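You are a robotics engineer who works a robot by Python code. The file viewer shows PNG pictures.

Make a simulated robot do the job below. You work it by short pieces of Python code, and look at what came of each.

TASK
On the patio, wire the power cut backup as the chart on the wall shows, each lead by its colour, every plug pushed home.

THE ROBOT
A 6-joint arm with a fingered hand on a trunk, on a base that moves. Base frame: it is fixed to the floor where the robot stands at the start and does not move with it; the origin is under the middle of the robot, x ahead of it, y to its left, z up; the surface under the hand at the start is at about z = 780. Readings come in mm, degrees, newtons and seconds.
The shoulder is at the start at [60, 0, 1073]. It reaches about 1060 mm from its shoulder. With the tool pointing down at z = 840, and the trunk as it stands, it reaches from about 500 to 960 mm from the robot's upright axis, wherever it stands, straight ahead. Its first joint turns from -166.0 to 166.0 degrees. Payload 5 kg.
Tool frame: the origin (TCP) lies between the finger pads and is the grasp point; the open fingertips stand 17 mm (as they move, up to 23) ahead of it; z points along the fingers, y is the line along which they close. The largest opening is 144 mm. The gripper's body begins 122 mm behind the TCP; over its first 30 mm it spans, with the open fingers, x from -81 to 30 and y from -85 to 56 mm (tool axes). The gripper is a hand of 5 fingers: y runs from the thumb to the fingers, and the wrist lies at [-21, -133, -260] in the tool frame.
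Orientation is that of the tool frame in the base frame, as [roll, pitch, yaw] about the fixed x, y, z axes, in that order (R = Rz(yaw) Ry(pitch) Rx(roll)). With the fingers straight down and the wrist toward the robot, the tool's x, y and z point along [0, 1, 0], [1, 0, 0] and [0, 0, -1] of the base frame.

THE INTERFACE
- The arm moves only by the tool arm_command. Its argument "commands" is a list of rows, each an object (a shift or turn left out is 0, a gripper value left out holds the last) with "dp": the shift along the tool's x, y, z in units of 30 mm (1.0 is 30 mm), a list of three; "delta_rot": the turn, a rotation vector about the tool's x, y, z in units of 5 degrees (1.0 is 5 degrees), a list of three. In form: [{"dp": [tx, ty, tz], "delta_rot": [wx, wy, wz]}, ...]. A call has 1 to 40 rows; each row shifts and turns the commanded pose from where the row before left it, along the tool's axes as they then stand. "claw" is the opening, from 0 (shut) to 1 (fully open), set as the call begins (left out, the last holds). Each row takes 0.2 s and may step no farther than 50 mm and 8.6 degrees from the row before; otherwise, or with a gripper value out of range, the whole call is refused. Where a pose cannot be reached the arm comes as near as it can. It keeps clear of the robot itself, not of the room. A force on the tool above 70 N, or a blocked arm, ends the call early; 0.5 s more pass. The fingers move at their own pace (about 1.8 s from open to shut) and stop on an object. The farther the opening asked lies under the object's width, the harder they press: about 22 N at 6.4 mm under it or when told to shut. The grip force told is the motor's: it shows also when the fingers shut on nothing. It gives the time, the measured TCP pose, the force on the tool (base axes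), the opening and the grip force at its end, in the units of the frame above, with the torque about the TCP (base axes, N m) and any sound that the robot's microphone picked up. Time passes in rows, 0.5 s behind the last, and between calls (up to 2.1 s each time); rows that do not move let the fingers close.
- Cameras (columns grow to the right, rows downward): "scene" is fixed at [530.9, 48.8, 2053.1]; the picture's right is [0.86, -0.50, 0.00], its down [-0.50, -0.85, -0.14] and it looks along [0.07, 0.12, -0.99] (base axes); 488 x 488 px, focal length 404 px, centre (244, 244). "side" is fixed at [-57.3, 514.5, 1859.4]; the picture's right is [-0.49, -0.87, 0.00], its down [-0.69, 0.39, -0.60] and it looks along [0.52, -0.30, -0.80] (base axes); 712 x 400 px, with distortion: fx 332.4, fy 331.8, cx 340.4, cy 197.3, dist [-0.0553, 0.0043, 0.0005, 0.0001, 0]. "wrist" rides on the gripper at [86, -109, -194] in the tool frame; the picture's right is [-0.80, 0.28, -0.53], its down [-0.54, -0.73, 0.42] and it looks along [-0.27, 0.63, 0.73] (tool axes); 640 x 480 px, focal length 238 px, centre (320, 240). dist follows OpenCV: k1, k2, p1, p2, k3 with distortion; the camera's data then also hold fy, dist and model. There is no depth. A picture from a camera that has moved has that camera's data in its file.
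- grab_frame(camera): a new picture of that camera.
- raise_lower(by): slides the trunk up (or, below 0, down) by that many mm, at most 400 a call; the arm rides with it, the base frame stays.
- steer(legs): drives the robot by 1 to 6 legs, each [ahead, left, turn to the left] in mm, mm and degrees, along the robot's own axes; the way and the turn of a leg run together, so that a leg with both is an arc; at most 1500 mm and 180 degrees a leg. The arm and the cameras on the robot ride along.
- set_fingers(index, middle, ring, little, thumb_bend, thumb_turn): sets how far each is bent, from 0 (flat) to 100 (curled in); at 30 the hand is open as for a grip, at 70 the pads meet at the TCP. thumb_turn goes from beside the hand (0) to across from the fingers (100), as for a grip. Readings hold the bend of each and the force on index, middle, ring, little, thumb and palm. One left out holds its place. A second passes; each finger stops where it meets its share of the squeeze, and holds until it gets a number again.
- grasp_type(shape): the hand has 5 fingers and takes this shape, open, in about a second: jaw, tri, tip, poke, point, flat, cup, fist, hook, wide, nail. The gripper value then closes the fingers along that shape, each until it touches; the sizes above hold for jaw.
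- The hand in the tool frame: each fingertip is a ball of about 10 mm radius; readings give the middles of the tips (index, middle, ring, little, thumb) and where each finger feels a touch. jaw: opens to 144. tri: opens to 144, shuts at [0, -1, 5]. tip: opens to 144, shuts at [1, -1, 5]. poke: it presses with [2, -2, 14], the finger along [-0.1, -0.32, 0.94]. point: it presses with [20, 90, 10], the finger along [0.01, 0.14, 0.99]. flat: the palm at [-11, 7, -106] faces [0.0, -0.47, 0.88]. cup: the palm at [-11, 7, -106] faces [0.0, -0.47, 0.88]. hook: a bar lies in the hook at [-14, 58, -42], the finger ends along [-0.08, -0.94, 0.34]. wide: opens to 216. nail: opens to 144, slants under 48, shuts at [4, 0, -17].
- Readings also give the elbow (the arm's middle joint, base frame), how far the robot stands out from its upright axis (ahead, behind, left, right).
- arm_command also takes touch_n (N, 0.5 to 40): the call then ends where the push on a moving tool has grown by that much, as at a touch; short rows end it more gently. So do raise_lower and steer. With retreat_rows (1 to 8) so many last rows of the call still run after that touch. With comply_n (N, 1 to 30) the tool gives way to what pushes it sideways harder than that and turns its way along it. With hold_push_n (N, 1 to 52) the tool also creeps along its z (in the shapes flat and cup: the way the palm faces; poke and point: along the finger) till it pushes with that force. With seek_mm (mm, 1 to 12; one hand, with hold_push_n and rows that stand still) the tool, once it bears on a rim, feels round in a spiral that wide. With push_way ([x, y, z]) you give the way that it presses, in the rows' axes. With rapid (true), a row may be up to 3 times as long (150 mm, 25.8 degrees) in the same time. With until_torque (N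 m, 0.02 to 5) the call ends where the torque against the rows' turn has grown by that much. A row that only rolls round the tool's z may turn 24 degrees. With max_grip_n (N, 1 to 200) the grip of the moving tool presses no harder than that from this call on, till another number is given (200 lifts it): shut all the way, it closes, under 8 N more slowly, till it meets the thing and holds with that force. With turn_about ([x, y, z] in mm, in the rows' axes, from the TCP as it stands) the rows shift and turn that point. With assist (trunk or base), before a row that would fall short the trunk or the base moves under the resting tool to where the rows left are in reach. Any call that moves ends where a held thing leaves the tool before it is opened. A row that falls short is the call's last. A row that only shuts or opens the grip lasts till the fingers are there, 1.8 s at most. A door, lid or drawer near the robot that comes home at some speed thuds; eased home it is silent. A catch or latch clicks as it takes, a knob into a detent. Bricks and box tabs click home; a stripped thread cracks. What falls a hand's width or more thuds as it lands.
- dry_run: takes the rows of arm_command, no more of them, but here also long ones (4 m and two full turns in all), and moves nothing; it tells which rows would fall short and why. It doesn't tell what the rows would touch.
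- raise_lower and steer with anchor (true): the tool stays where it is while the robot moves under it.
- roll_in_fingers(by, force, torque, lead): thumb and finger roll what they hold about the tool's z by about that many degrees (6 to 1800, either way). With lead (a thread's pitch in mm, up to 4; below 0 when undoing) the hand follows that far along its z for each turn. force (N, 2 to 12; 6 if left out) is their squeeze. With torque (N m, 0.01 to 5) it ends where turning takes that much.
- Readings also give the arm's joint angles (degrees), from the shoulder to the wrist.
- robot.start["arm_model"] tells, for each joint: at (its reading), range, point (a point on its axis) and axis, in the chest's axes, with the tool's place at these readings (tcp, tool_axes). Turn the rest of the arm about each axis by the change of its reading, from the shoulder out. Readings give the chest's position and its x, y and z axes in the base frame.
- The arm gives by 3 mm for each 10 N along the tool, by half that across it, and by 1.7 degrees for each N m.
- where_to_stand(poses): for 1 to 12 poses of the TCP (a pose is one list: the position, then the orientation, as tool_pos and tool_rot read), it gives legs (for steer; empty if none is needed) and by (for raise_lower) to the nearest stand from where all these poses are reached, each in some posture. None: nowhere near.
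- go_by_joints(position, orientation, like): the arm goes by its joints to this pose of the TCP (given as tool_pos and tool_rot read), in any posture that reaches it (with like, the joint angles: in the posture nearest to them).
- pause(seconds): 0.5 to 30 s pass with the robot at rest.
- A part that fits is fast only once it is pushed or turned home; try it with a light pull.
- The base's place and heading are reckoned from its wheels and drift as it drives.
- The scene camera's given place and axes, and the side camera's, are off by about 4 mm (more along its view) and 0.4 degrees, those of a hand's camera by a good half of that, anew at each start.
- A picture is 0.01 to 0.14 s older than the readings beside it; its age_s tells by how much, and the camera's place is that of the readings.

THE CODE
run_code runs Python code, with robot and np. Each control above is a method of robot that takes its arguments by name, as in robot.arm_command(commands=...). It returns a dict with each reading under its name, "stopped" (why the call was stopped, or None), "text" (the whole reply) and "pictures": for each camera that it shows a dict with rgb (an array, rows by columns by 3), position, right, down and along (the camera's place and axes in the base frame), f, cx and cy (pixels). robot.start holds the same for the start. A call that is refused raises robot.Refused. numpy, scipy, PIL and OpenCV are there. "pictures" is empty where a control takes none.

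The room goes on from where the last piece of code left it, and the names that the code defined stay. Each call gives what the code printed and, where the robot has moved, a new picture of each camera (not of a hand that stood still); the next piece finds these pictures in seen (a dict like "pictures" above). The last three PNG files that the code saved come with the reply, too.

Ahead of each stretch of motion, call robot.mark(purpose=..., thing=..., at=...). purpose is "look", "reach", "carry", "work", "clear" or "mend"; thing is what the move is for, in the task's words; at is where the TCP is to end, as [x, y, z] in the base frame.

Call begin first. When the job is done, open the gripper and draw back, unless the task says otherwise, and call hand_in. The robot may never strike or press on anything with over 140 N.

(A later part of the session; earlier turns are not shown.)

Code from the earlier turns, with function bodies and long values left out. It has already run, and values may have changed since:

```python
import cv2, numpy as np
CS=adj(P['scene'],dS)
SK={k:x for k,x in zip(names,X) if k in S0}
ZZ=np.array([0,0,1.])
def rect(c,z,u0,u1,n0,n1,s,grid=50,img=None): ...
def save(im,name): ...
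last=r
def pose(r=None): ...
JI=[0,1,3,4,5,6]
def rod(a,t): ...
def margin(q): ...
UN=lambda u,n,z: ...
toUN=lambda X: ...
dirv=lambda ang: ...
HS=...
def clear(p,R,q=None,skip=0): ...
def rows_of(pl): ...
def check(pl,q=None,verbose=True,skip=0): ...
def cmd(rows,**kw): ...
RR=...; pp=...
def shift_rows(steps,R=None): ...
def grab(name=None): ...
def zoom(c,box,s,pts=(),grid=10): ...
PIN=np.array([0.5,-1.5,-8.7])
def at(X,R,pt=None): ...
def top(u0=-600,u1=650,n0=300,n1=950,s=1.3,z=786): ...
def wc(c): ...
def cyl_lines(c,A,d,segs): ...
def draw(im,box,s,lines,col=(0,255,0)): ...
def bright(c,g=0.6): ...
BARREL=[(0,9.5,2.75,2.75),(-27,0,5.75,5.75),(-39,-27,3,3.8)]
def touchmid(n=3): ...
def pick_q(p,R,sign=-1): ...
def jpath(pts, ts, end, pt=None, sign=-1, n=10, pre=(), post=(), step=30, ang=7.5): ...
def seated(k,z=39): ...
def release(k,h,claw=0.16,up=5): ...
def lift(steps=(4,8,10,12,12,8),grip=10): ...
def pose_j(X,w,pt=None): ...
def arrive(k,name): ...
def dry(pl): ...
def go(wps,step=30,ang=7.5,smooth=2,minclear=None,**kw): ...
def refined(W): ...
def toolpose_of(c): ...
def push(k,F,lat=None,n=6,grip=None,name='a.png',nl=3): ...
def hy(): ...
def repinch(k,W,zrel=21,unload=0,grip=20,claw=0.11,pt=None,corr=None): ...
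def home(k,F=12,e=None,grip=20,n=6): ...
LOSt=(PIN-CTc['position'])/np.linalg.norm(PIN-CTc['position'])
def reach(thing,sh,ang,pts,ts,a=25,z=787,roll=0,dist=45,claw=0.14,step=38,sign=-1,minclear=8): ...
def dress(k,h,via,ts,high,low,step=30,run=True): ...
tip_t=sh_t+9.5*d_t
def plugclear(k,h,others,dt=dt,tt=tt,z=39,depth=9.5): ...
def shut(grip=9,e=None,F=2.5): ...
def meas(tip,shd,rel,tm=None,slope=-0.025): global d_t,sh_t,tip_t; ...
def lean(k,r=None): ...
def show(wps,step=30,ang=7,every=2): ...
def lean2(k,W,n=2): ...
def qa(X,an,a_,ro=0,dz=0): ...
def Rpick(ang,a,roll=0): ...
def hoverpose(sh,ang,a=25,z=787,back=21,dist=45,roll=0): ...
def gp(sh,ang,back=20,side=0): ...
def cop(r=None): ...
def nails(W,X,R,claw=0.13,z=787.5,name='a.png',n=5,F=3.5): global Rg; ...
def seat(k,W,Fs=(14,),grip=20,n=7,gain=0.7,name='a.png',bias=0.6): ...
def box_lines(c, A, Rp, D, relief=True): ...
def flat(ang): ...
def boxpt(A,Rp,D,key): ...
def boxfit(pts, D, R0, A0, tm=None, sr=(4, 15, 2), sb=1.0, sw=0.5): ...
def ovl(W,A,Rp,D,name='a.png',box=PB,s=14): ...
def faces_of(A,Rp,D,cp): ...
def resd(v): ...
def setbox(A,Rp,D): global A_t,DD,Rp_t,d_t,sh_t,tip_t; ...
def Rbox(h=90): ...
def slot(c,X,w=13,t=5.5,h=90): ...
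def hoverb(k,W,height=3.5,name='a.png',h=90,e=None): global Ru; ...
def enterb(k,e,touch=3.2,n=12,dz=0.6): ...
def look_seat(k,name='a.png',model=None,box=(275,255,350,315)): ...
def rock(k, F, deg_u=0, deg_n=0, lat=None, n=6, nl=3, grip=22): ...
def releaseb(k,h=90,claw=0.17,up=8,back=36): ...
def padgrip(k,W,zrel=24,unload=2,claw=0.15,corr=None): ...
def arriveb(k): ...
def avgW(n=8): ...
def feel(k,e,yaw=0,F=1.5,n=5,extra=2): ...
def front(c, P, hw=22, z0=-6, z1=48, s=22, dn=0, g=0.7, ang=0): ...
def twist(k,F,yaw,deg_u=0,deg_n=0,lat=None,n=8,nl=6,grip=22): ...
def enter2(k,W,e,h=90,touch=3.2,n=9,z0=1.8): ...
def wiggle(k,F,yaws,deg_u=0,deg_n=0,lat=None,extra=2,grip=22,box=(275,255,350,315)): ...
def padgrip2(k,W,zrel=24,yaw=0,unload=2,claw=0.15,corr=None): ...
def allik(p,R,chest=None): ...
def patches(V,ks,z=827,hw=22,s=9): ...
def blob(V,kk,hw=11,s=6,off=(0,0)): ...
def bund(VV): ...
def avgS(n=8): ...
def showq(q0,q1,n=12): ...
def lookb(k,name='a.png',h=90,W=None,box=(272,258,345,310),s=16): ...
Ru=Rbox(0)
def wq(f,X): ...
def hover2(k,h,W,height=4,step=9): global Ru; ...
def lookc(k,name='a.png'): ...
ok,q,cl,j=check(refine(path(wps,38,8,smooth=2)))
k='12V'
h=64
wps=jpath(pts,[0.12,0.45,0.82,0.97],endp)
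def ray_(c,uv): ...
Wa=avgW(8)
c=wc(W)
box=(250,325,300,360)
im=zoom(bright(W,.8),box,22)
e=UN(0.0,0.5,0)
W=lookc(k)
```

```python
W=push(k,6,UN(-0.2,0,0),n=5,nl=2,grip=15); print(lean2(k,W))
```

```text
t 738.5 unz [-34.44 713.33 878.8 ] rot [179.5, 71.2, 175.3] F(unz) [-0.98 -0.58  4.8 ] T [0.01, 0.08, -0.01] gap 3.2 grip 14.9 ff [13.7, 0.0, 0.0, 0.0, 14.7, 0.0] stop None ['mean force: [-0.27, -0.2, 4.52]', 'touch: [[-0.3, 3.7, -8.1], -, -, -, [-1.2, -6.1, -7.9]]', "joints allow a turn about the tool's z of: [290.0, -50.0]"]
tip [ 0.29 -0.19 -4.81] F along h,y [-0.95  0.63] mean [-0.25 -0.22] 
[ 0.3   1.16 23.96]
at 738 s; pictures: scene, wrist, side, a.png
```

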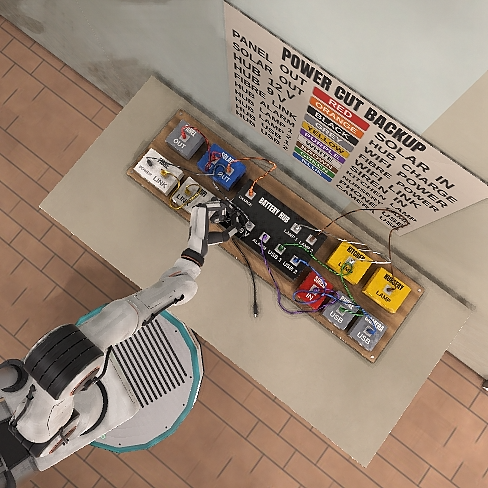

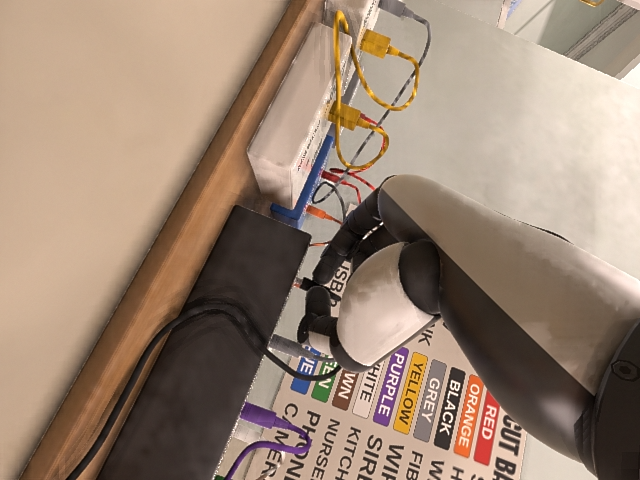

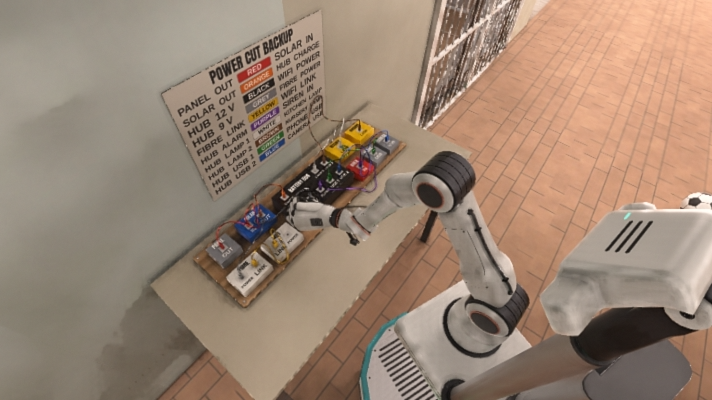

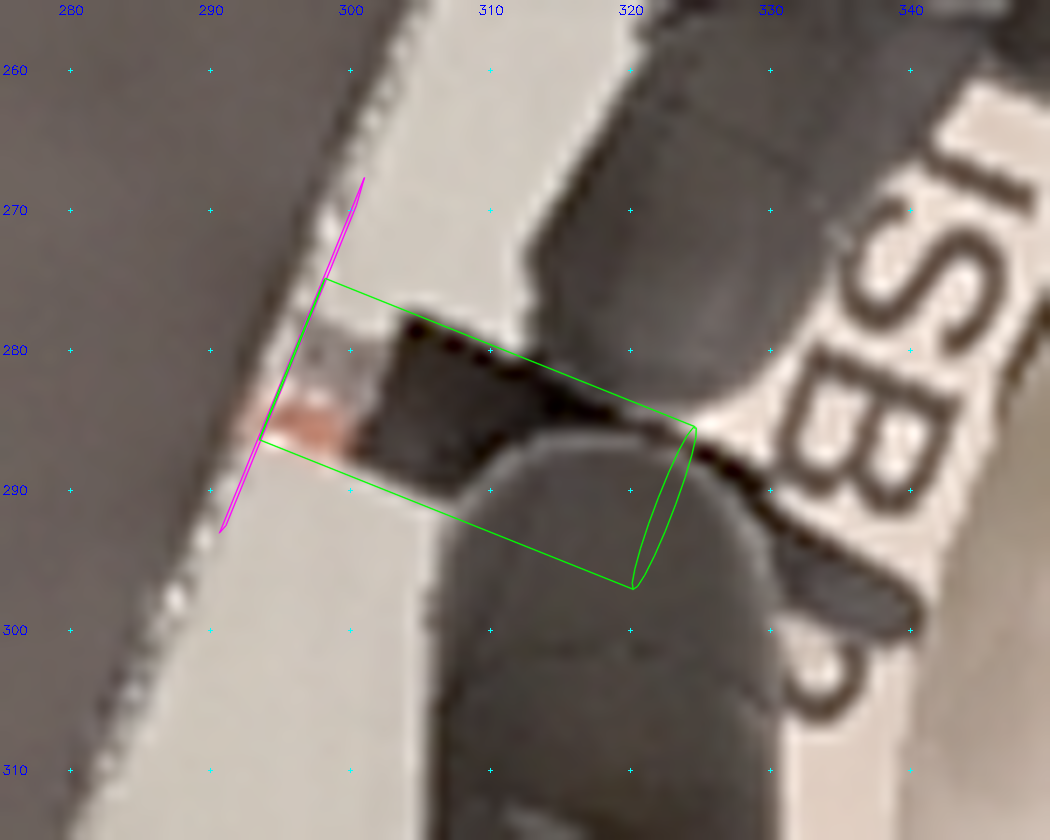

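```python
W=seat(k,W,Fs=(14,),grip=22,n=7,gain=0.6)
```

```text
lean [ 0.3   1.16 23.96] lat [-0.13 -0.6  -0.  ]
t 740.0 unz [-35.06 713.68 874.7 ] rot [178.9, 71.6, 174.7] F(unz) [-1.91 -1.29 12.8 ] T [0.0, 0.14, -0.02] gap 2.0 grip 21.4 ff [20.7, 0.0, 0.1, 0.0, 23.3, 0.0] stop None ['mean force: [-1.38, -0.29, 11.57]', 'touch: [[1.8, 4.9, -9.3], -, -, -, [-0.9, -4.8, -9.8]]', "joints allow a turn about the tool's z of: [290.0, -50.0]"]
tip [-0.21  0.82 -9.15] F along h,y [-1.99  1.16] mean [-1.35 -0.39] 
lean [-0.74  1.94 19.67] snap False
at 740 s; pictures: scene, wrist, side, a.png
```

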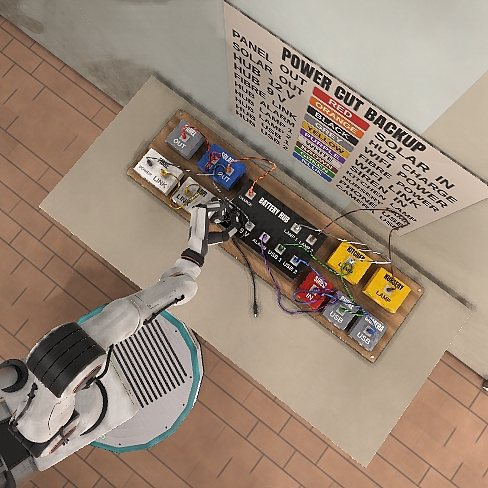

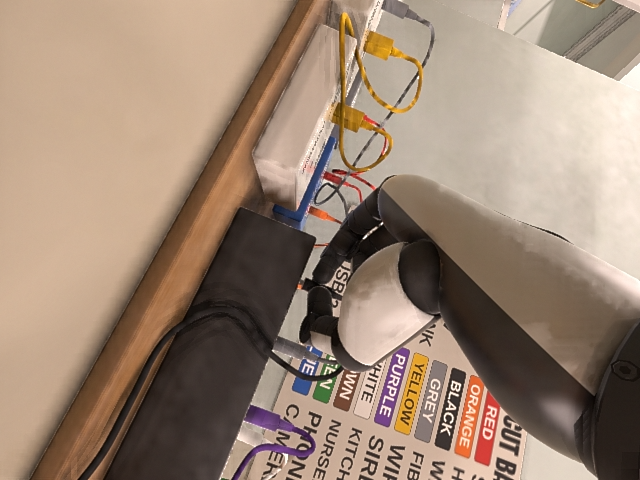

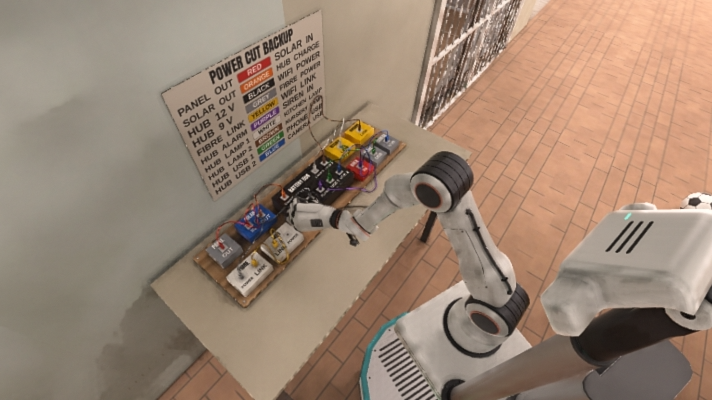

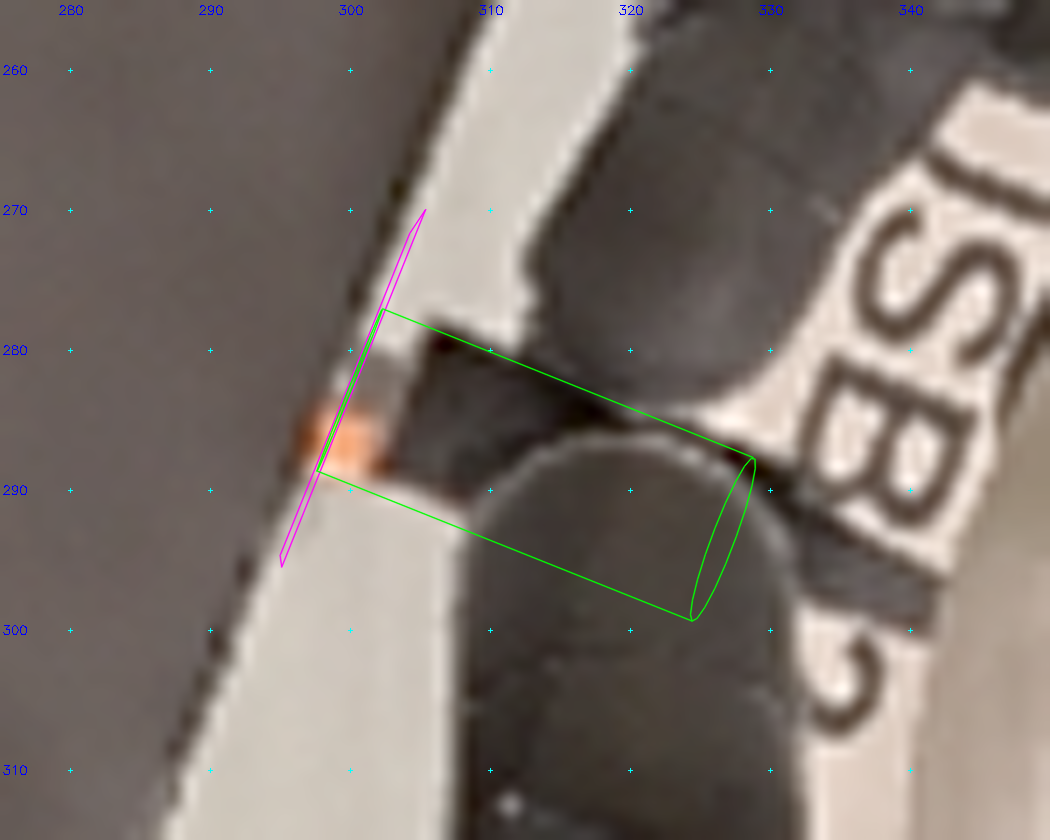

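```python
hd,y=hy()
W=push(k,15,-1.3*hd,n=7,nl=2,grip=22); print(lean2(k,W))
```

```text
t 741.6 unz [-34.97 714.18 871.2 ] rot [178.9, 71.6, 174.7] F(unz) [ 1.45 -0.15 13.  ] T [-0.01, 0.14, 0.03] gap 2.1 grip 22.6 ff [19.9, 0.0, 0.0, 0.0, 24.6, 0.0] stop None ['mean force: [-0.58, -0.75, 12.03]', 'touch: [[0.7, 5.3, -9.0], -, -, -, [0.0, -5.8, -9.2]]', "joints allow a turn about the tool's z of: [290.0, -50.0]", 'heard: snap']
tip [ -0.45   0.11 -11.96] F along h,y [ 0.5  -1.37] mean [-0.52 -0.79] SNAP
[-1.71  0.78 16.53]
at 742 s; pictures: scene, wrist, side, a.png
```

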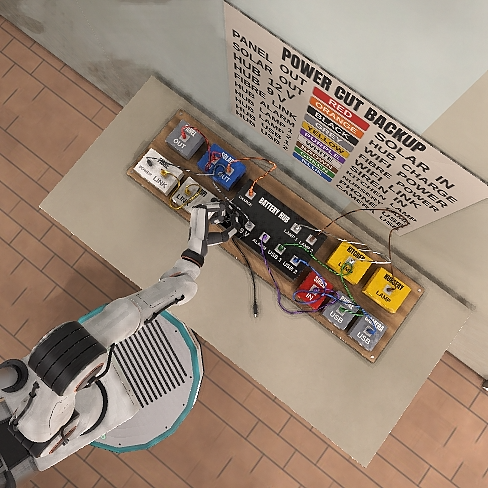

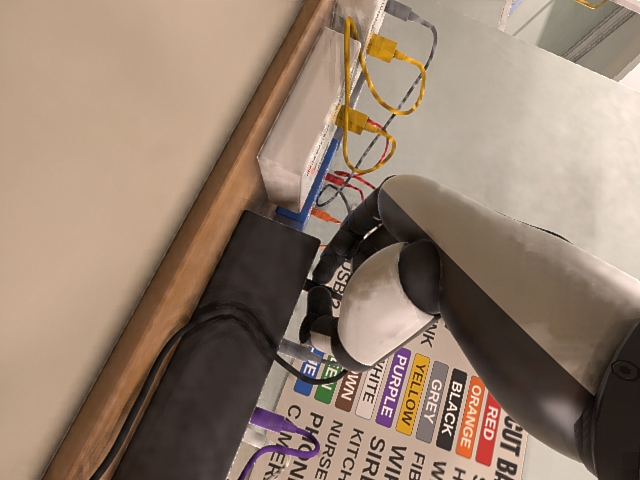

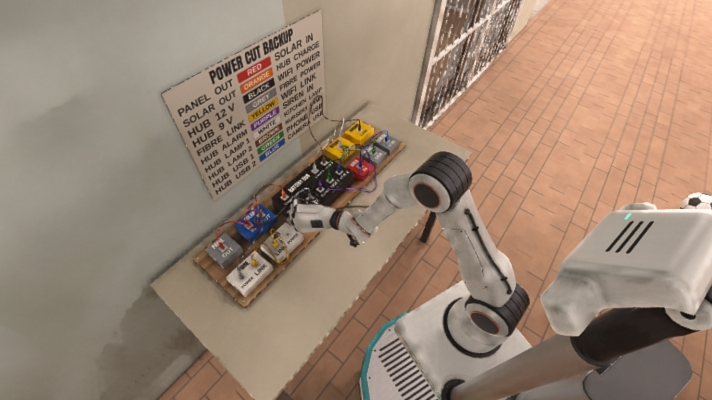

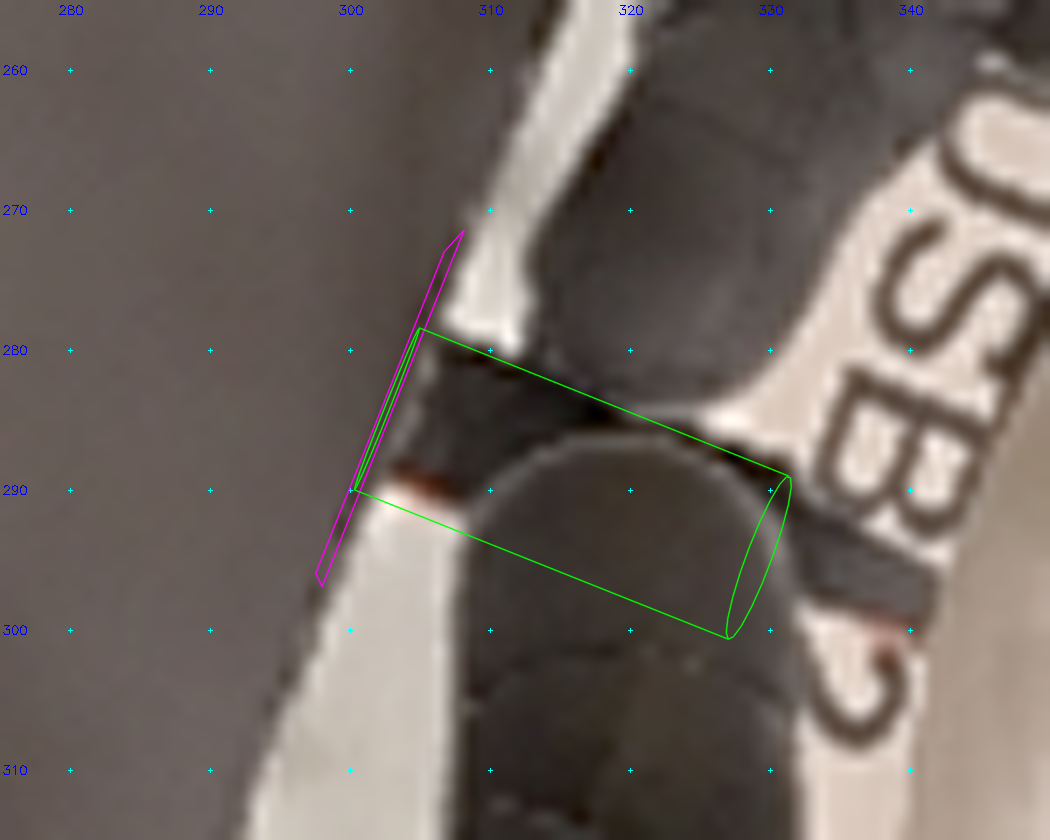

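```python
W=release(k,h,0.14,up=10)
Wa=avgW(8); c=wc(Wa); box=(235,255,335,375); im=zoom(bright(Wa,.7),box,9)
for kk in ('12V','9V'): draw(im,box,9,cyl_lines(c,SK[kk],-ZZ,BARREL[1:2]))
save(im,'a.png')
Sa=avgS(10); save(rect(CS,786,-60,280,450,720,4,img=Sa,grid=10),'b.png')
```

```text
t 744.4 unz [-50.73 680.74 891.1 ] rot [178.4, 71.1, 174.2] F(unz) [-0.56 -0.32  0.5 ] T [-0.05, 0.0, 0.0] gap 19.8 grip 0.0 ff [0.0, 0.0, 0.1, 0.0, 0.0, 0.1] stop None ["joints allow a turn about the tool's z of: [290.0, -50.0]"]
at 744 s; pictures: scene, wrist, side, a.png, b.png
```

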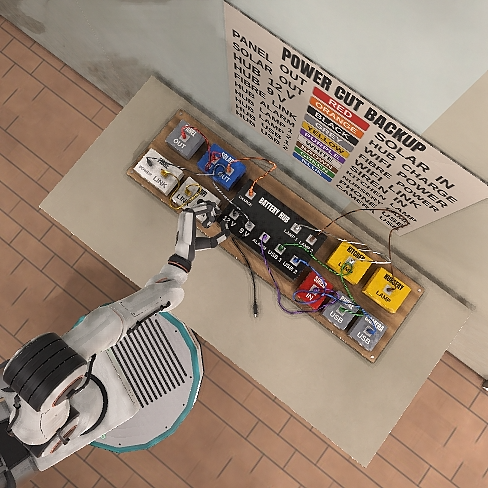

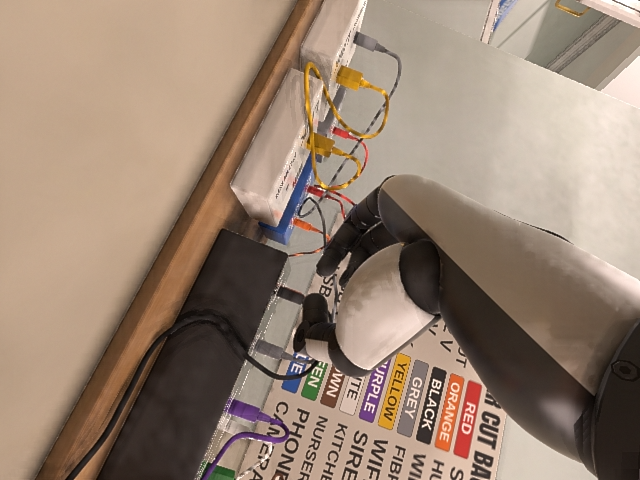

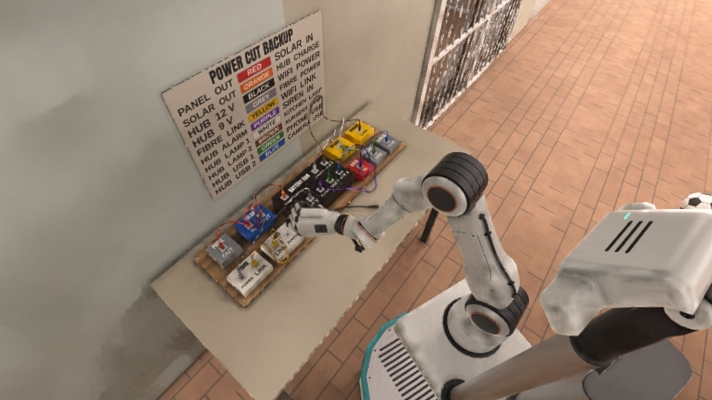

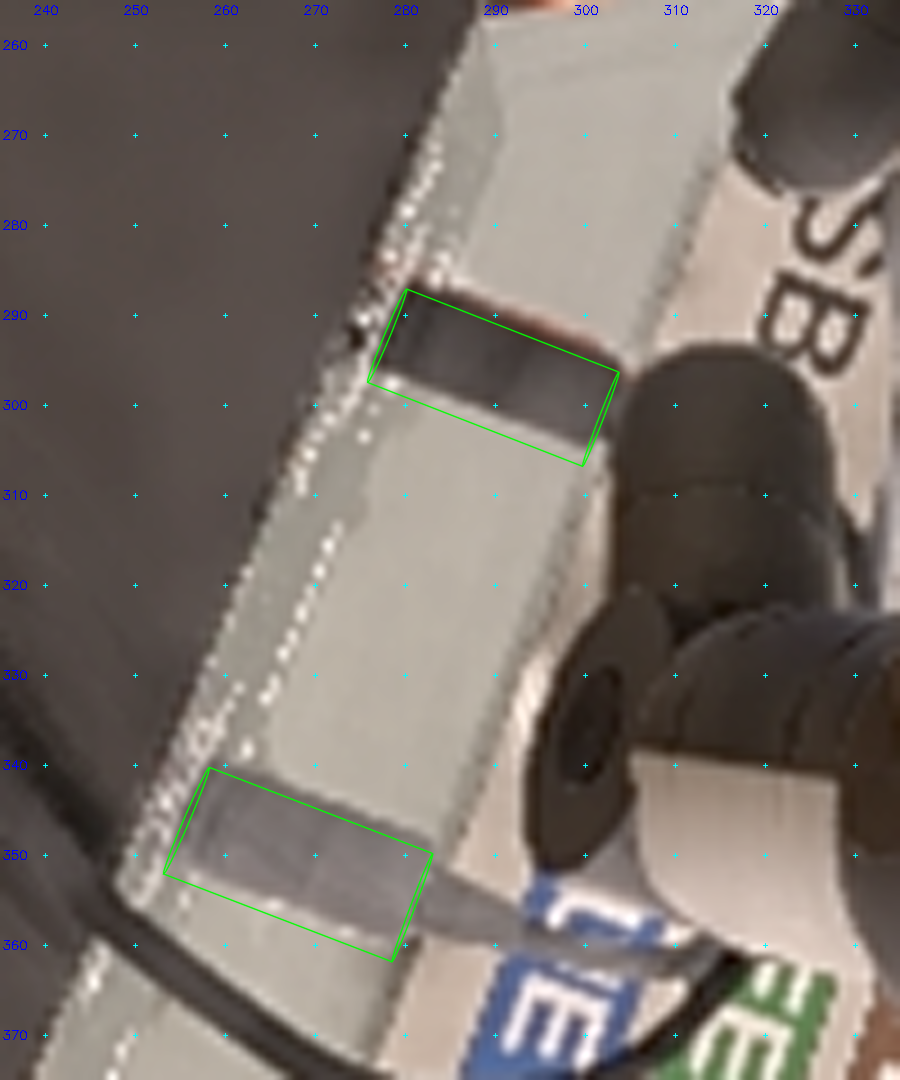

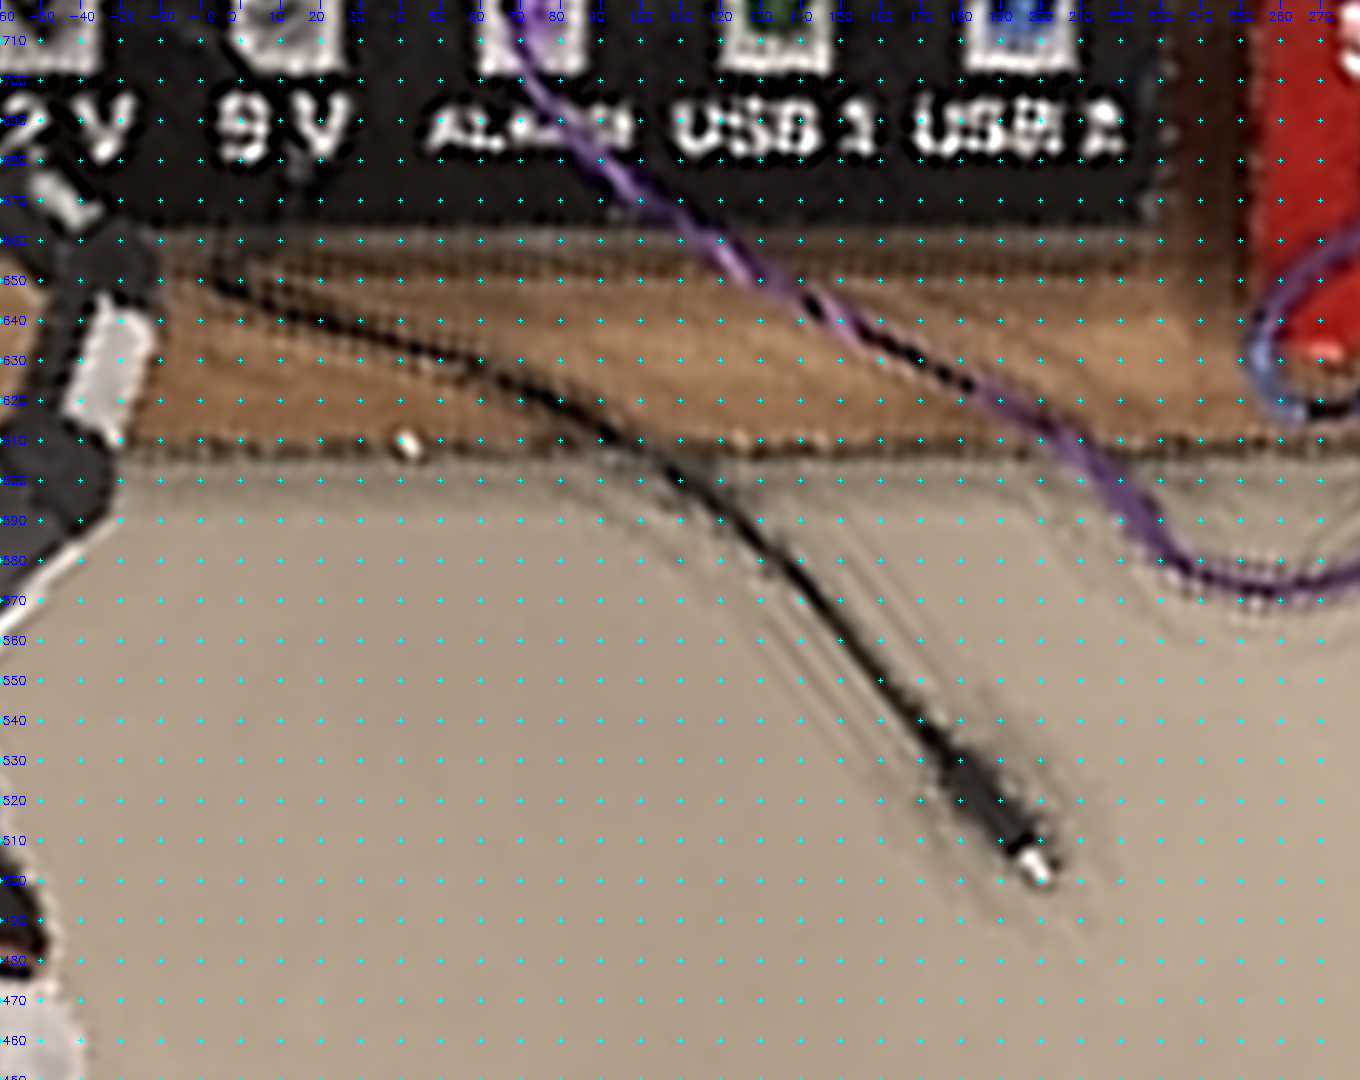

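```python
sh=(194.5,508); ang=308
end=hoverpose(sh,ang,22,786,dist=45,roll=3.5)
print(toUN(end[0]+end[1]@PIN),pick_q(*end))
pts=[UN(-70,630,940),UN(20,570,975),UN(130,545,925),UN(185,540,870)]; ts=[0.06,0.4,0.78,0.96]
wps=jpath(pts,ts,end); show(wps,38,8,1)
pp,RR=at(UN(*gp(sh,ang,20),785),Rpick(ang,22,3.5),PIN); q=pick_q(pp,RR); print(q,clear(pp,RR,q,skip=2),clear(pp,RR,q,skip=14)); print(toUN(pp+HS[14:,:3]@RR.T).round())
```

```text
[200.9  537.3  830.59] None
Traceback (most recent call last):
  File "code367", line 5, in <module>
    wps=jpath(pts,ts,end); show(wps,38,8,1)
  File "code49", line 18, in jpath
    q1=pick_q(*end,sign); assert q1 is not None,'end out of reach'
                                 ^^^^^^^^^^^^^^
AssertionError: end out of reach
at 744 s; pictures: none, as the robot has not moved
```

```python
print(last['chest position'],last['trunk travel left (down, up)'])
for pitch in (22,18,14,10):
  for a_ in (308,):
    for nm,(pp,RR) in (('hover',hoverpose(sh,a_,pitch,786,dist=45,roll=3.5)),('hover25',hoverpose(sh,a_,pitch,786,dist=25,roll=3.5)),('grip',at(UN(*gp(sh,a_,20),785),Rpick(a_,pitch,3.5),PIN))):
        wp=pp+RR@np.array([-21,-133,-260.]); 
        print(pitch,a_,nm,toUN(wp).round(),round(np.linalg.norm(wp-np.array(last['chest position']))),[(q[JI].round().astype(int).tolist(),round(margin(q))) for q in allik(pp,RR)])
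```

```text
[-62.5, 52.9, 1072.7] [-482.0, 108.0]
22 308 hover [ 245.  716. 1047.] 819 []
22 308 hover25 [ 236.  711. 1030.] 812 [([0, 74, 35, -109, -156, 104], 8), ([0, 74, 35, -63, 156, 150], 8)]
22 308 grip [ 226.  703. 1001.] 802 [([0, 73, 41, -119, -144, 94], 20), ([0, 73, 41, -53, 144, 160], 12)]
18 308 hover [ 257.  702. 1054.] 811 [([2, 72, 36, -108, -155, 100], 9), ([2, 72, 36, -61, 155, 147], 9)]
18 308 hover25 [ 247.  697. 1037.] 803 [([2, 71, 41, -115, -146, 93], 18), ([2, 71, 41, -53, 146, 155], 17)]
18 308 grip [ 236.  691. 1009.] 794 [([1, 70, 46, -122, -137, 86], 27), ([1, 70, 46, -46, 137, 162], 10)]
14 308 hover [ 269.  687. 1060.] 802 [([4, 69, 41, -114, -146, 90], 18), ([4, 69, 41, -52, 146, 152], 18)]
14 308 hover25 [ 259.  683. 1043.] 795 [([3, 68, 45, -119, -140, 85], 24), ([3, 68, 45, -46, 140, 157], 15)]
14 308 grip [ 247.  678. 1015.] 786 [([2, 68, 49, -124, -132, 80], 32), ([2, 68, 49, -40, 132, 163], 9)]
10 308 hover [ 281.  672. 1065.] 793 [([5, 66, 46, -117, -140, 82], 24), ([5, 66, 46, -45, 140, 154], 18)]
10 308 hover25 [ 270.  669. 1048.] 787 [([4, 65, 49, -121, -134, 78], 30), ([4, 65, 49, -40, 134, 158], 14)]
10 308 grip [ 257.  665. 1020.] 779 [([3, 66, 53, -125, -128, 74], 36), ([3, 66, 53, -36, 128, 163], 9)]
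at 744 s; pictures: none, as the robot has not moved
```

```python
Rh=Rpick(ang-6,17,3.5)
end=at(UN(sh[0],sh[1],786)-21*dirv(ang)-32*(Rh@LOSt)+6*ZZ,Rh)
print(toUN(end[0]+end[1]@PIN),pick_q(*end))
pts=[UN(-70,630,940),UN(20,570,975),UN(125,535,925),UN(180,530,865)]; ts=[0.06,0.4,0.78,0.96]
wps=jpath(pts,ts,end); show(wps,38,8,1)
pp,RR=at(UN(*gp(sh,ang,21.5),785),Rpick(ang,22,3.5),PIN); q=pick_q(pp,RR); print(q,clear(pp,RR,q,skip=2),clear(pp,RR,q,skip=14)); print(toUN(pp+HS[14:,:3]@RR.T).round())
```

```text
[197.48 530.03 819.22] [   3.67   70.11    0.     40.74 -112.43 -145.64   96.  ]
[-53. 673. 893.] plug [-0. -0. -1.] fingers 64 -19 [-20.  29. 130.  -0. -64. -54.] (24.9, 0)
[-56. 666. 901.] plug [-0.02  0.01 -1.  ] fingers 65 -19 [-19.  27. 131.  -1. -65. -52.] (32.3, 1)
[-63. 647. 921.] plug [-0.06  0.03 -1.  ] fingers 68 -19 [-18.  23. 135.  -5. -68. -48.] (55.2, 0)
[-60. 628. 939.] plug [-0.13  0.04 -0.99] fingers 72 -19 [-15.  20. 138. -10. -71. -41.] (77.4, 0)
[-43. 612. 951.] plug [-0.25  0.04 -0.97] fingers 77 -21 [ -8.  19. 139. -19. -77. -29.] (94.4, 1)
[-20. 597. 959.] plug [-0.36  0.01 -0.93] fingers 83 -22 [  0.  20. 138. -28. -84. -17.] (108.5, 1)
[  2. 582. 968.] plug [-0.46 -0.05 -0.89] fingers 91 -24 [  8.  21. 135. -38. -91.  -4.] (121.7, 19)
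[ 23. 570. 970.] plug [-0.52 -0.13 -0.84] fingers 99 -26 [ 14.  24. 130. -47. -97.   7.] (127.6, 19)
[ 41. 563. 965.] plug [-0.54 -0.23 -0.81] fingers 107 -28 [  17.   28.  122.  -54. -103.   18.] (126.7, 5)
[ 56. 558. 958.] plug [-0.52 -0.33 -0.79] fingers 114 -30 [  19.   32.  115.  -60. -107.   26.] (123.0, 5)
[ 71. 553. 951.] plug [-0.46 -0.44 -0.78] fingers 122 -34 [  20.   36.  107.  -66. -112.   34.] (119.7, 5)
[ 85. 548. 944.] plug [-0.37 -0.53 -0.76] fingers 129 -38 [  20.   39.   99.  -72. -116.   41.] (117.1, 5)
[ 97. 544. 938.] plug [-0.26 -0.61 -0.75] fingers 135 -43 [  20.   42.   92.  -77. -119.   48.] (115.1, 5)
[109. 540. 933.] plug [-0.15 -0.68 -0.72] fingers 140 -48 [  18.   44.   85.  -81. -123.   54.] (113.5, 5)
[118. 537. 928.] plug [-0.04 -0.73 -0.68] fingers 146 -54 [  17.   46.   79.  -85. -126.   59.] (112.1, 5)
[129. 535. 920.] plug [ 0.07 -0.78 -0.62] fingers 152 -60 [  15.   48.   73.  -89. -129.   65.] (108.4, 5)
[140. 534. 908.] plug [ 0.18 -0.82 -0.55] fingers 160 -66 [  13.   51.   68.  -94. -132.   71.] (102.3, 5)
[152. 533. 896.] plug [ 0.29 -0.84 -0.46] fingers 172 -73 [  11.   54.   62.  -98. -135.   76.] (96.3, 5)
[162. 532. 884.] plug [ 0.37 -0.85 -0.36] fingers -166 -78 [   9.   57.   57. -102. -138.   81.] (89.1, 5)
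[173. 531. 872.] plug [ 0.45 -0.86 -0.25] fingers -124 -81 [   7.   60.   52. -106. -140.   87.] (76.3, 13)
[184. 530. 853.] plug [ 0.5  -0.85 -0.15] fingers -90 -78 [   5.   63.   48. -109. -143.   91.] (61.4, 13)
[194. 530. 829.] plug [ 0.53 -0.85 -0.06] fingers -73 -74 [   4.   68.   43. -112. -145.   95.] (46.7, 1)
[197. 530. 819.] plug [ 0.54 -0.84 -0.03] fingers -69 -73 [   4.   70.   41. -112. -146.   96.] (37.0, 1)
rows 22 ik True margin 8 jump 13 |j6|min 64 clear (24.9, 0) end [   4.   70.   41. -112. -146.   96.]
[  -0.1    73.49    0.     40.67 -118.72 -144.27   94.09] (5.7, 10) (19.6, 15)
[[ 104.  579.  843.]
 [ 133.  610.  876.]
 [ 183.  623.  914.]
 [ 203.  660.  952.]
 [ 225.  704. 1001.]
 [ 284.  593.  988.]
 [ 252.  613.  975.]]
at 744 s; pictures: none, as the robot has not moved
```

```python
robot.mark(purpose='reach',thing='black plug (second end)',at=pp.round().tolist())
r=go(wps,step=36,ang=8,claw=0.135,minclear=8)
W=grab('black2'); c=wc(W); X=UN(sh[0],sh[1],786)-14*dirv(ang); a_=toUN(X)
save(rect(c,786,round(a_[0])-50,round(a_[0])+50,round(a_[1])-50,round(a_[1])+50,10,grid=10),'a.png')
```

```text
rows 22 ik True margin 8 jump 13 |j6|min 64 clear (24.9, 0) end [   4.   70.   41. -112. -146.   96.]
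t 749.4 unz [197.44 526.18 811.2 ] rot [176.1, -17.4, -125.4] F(unz) [ 0.63 -0.04 -0.4 ] T [0.0, -0.02, 0.01] gap 19.6 grip 0.1 ff [0.0, 0.0, 0.0, 0.1, 0.1, 0.0] stop None ["joints allow a turn about the tool's z of: [120.0, -10.0]"]
at 749 s; pictures: scene, wrist, side, a.png
```

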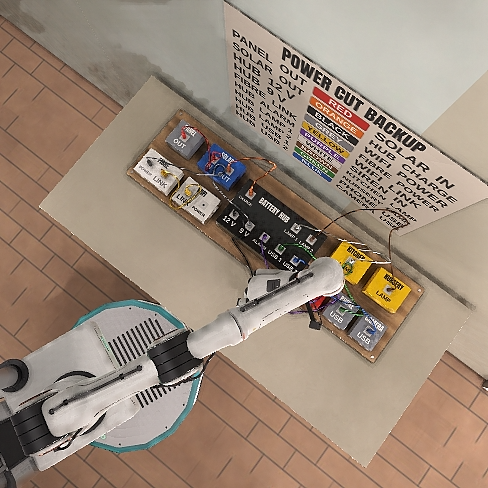

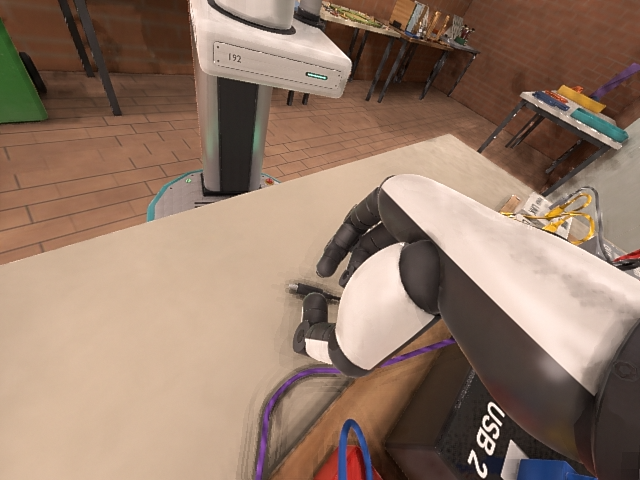

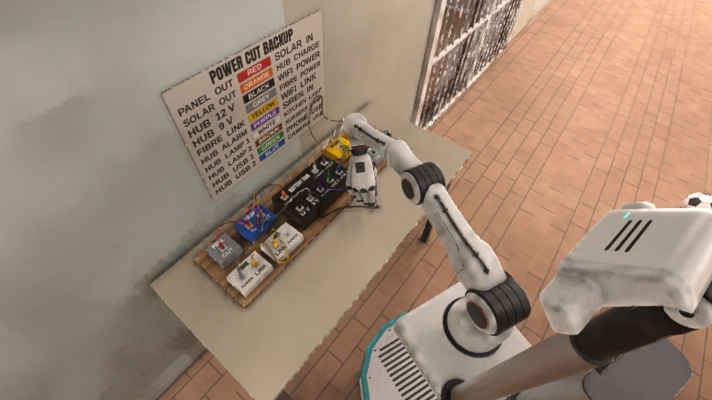

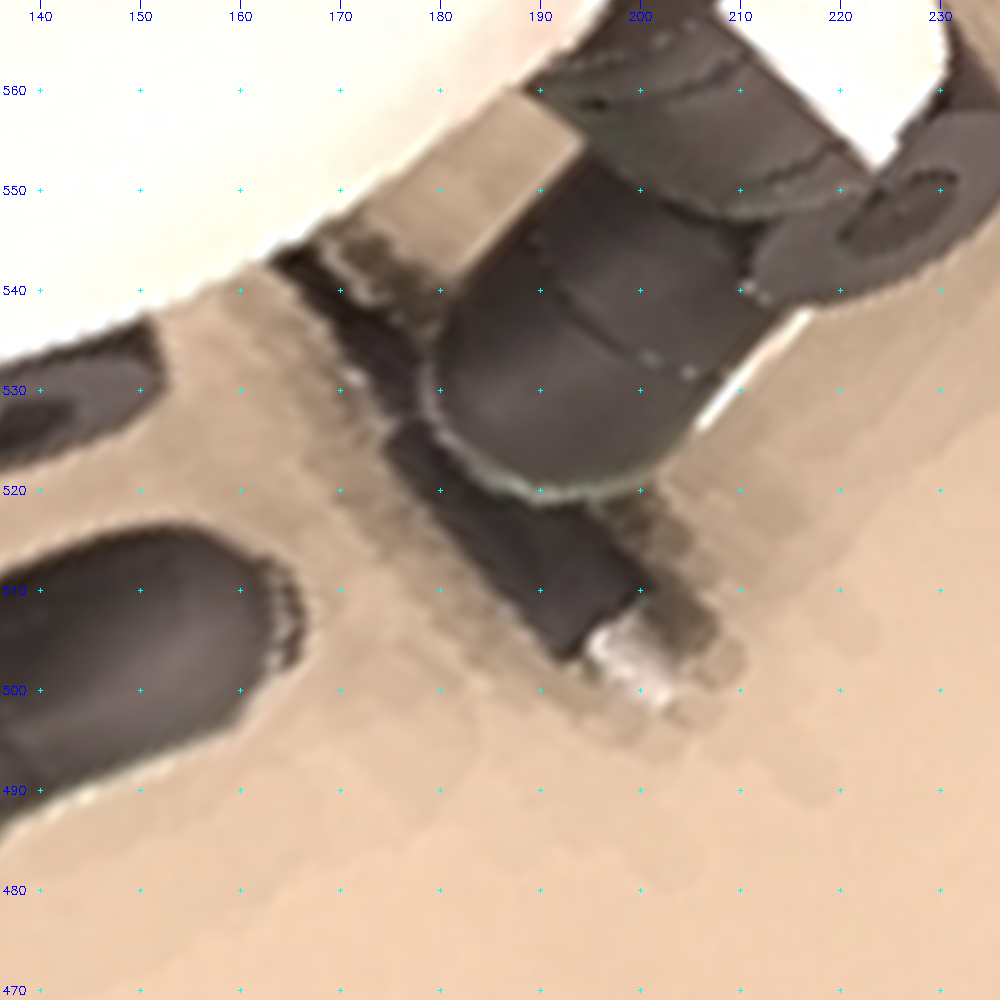

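```python
sh=(196.8,506.8); ang=310
W=nails(W,gp(sh,ang,21.0,0),Rpick(ang,22,3.5),claw=0.13,F=3,z=787)
```

```text
rows 5 ik True margin 17 jump 3 |j6|min 144 clear (4.7, 1) end [  -0.   73.   42. -121. -144.   92.]
t 751.1 unz [183.04 520.28 779.3 ] rot [176.6, -21.9, -117.0] F(unz) [ 0.47 -0.72 -1.1 ] T [-0.02, -0.01, 0.03] gap 19.6 grip 0.1 ff [0.0, 0.0, 0.0, 0.0, 0.0, 0.1] stop None ["joints allow a turn about the tool's z of: [120.0, -70.0]"]
t 752.4 unz [182.78 520.71 774.8 ] rot [176.8, -21.9, -117.3] F(unz) [-0.48  0.95  3.1 ] T [-0.02, -0.1, -0.02] gap 19.9 grip 0.1 ff [0.1, 0.0, 0.0, 0.0, 4.1, 0.0] stop None ['mean force: [0.31, 0.24, 0.81]', 'touch: [-, -, -, -, [-3.6, -24.0, -8.3]]', "joints allow a turn about the tool's z of: [120.0, -70.0]"]
pin [183.41 523.45 783.51] cop (array([ -8., -31.,  -5.]), array([201., 548., 775.]))
at 752 s; pictures: scene, wrist, side, a.png
```

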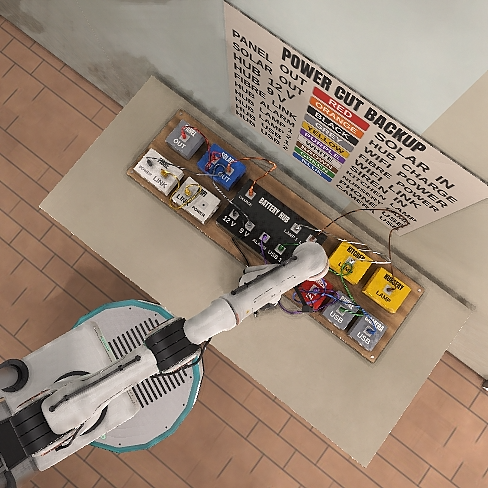

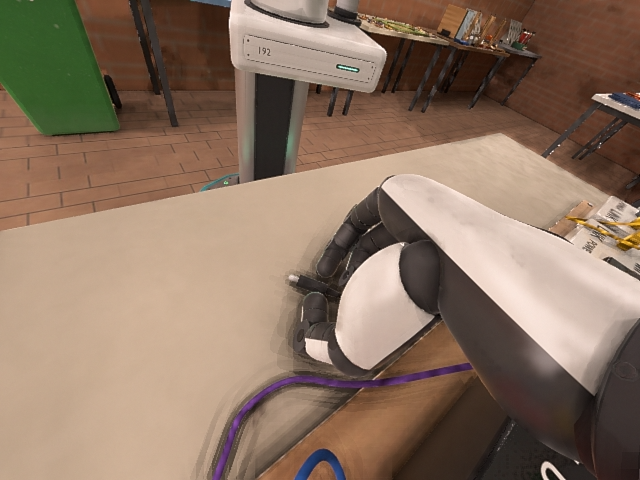

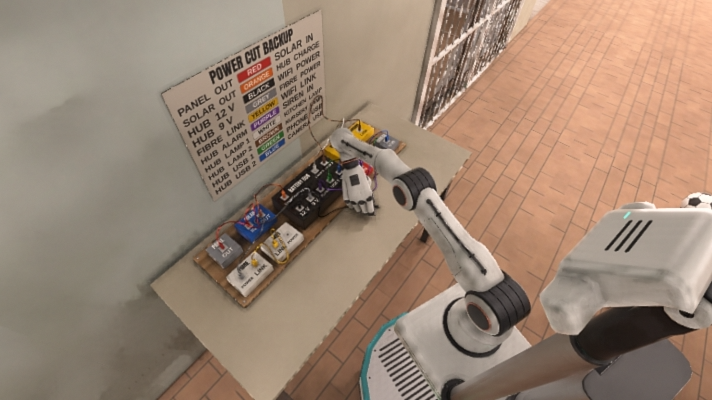

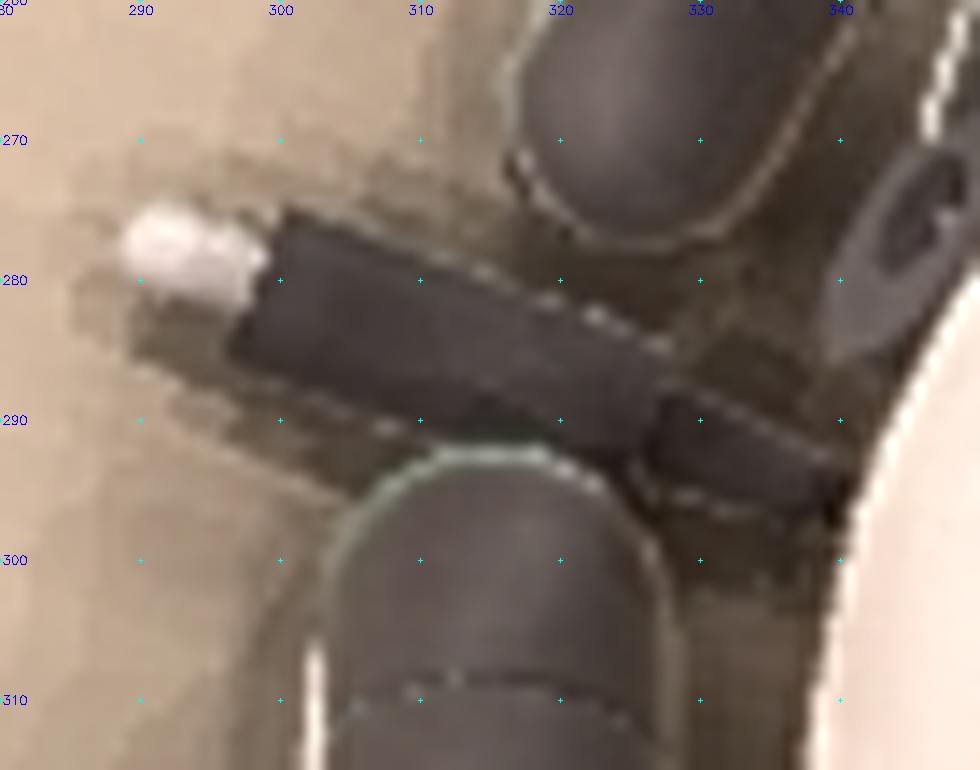

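```python
W=shut(9,-0.8*dirv(ang),2.5)
```

```text
t 754.5 unz [182.6  520.78 774.8 ] rot [176.6, -21.8, -117.2] F(unz) [ 0.87 -0.78  1.8 ] T [-0.04, -0.01, -0.02] gap 5.4 grip 4.2 ff [3.9, 0.0, 0.0, 0.1, 4.4, 0.1] stop None ['mean force: [0.14, -0.2, 1.95]', 'touch: [[3.0, 3.6, -14.1], -, -, -, [0.9, -8.5, -12.2]]', "joints allow a turn about the tool's z of: [120.0, -70.0]"]
pin [182.32 524.16 782.97]
at 755 s; pictures: scene, wrist, side, b.png
```

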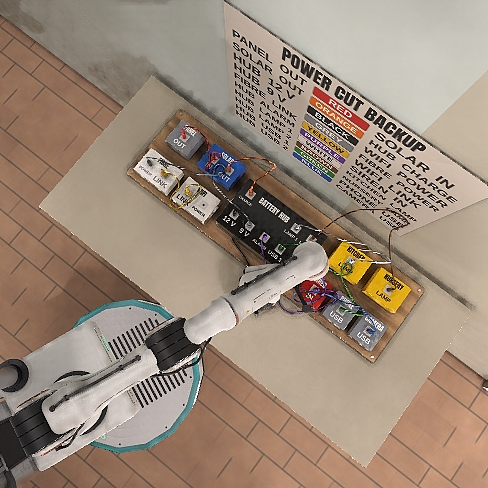

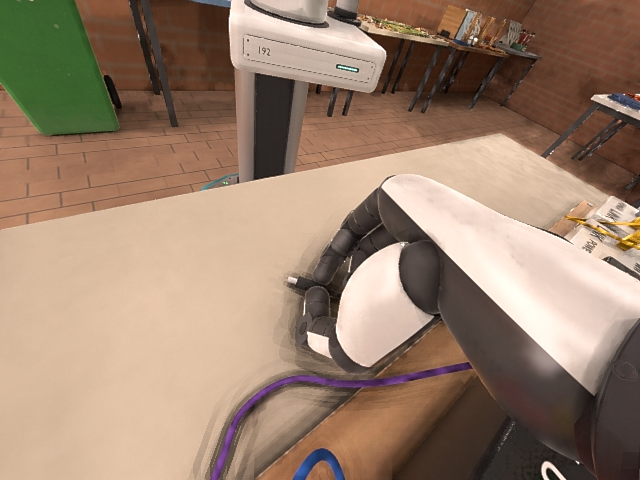

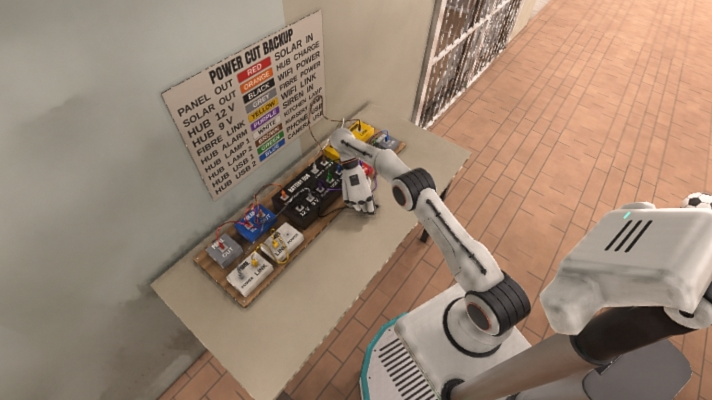

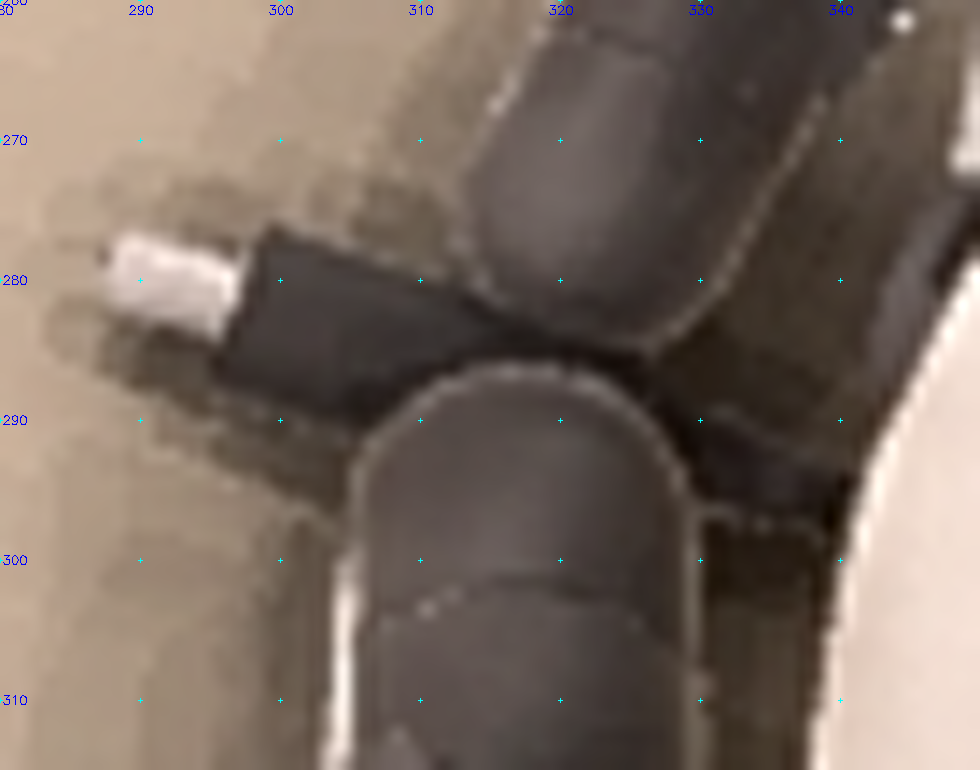

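```python
k='WPOW'
p,R=pose(); X=p+R@PIN
pl=[(p,R)]+[at(X+z*ZZ+UN(-0.12*z,0,0),rod(ZZ,np.radians(-0.1*z))@Rpick(ang,22-0.08*z,3.5) if z>5 else R,PIN) for z in (4,12,22,34,46,54)]
ok,q,cl,j=check(pl); assert ok and dry(pl)
robot.mark(purpose='carry',thing='black plug to WIFI POWER',at=(SK[k]+25*ZZ).round().tolist())
r=cmd(rows_of(pl),claw=0.0,max_grip_n=11)
W=grab(); Wa=avgW(8); save(zoom(bright(Wa,.8),(278,260,348,308),20),'a.png')
print(touchmid(1)); save(top(-300,350,450,850,2.3),'b.png')
```

```text
rows 6 ik True margin 21 jump 2 |j6|min 142 clear (0.8, 1) end [   2.   65.   48. -116. -142.   93.]
t 756.9 unz [174.16 521.76 828.4 ] rot [176.4, -17.7, -122.4] F(unz) [0.46 0.35 0.9 ] T [-0.02, -0.02, 0.01] gap 3.8 grip 5.2 ff [4.2, 0.0, 0.1, 0.1, 4.2, 0.0] stop None ['touch: [[2.1, 3.8, -10.4], -, -, -, [1.2, -6.9, -9.8]]', "joints allow a turn about the tool's z of: [120.0, -80.0]"]
[  1.65  -1.55 -10.1 ]
at 757 s; pictures: scene, wrist, side, a.png, b.png
```

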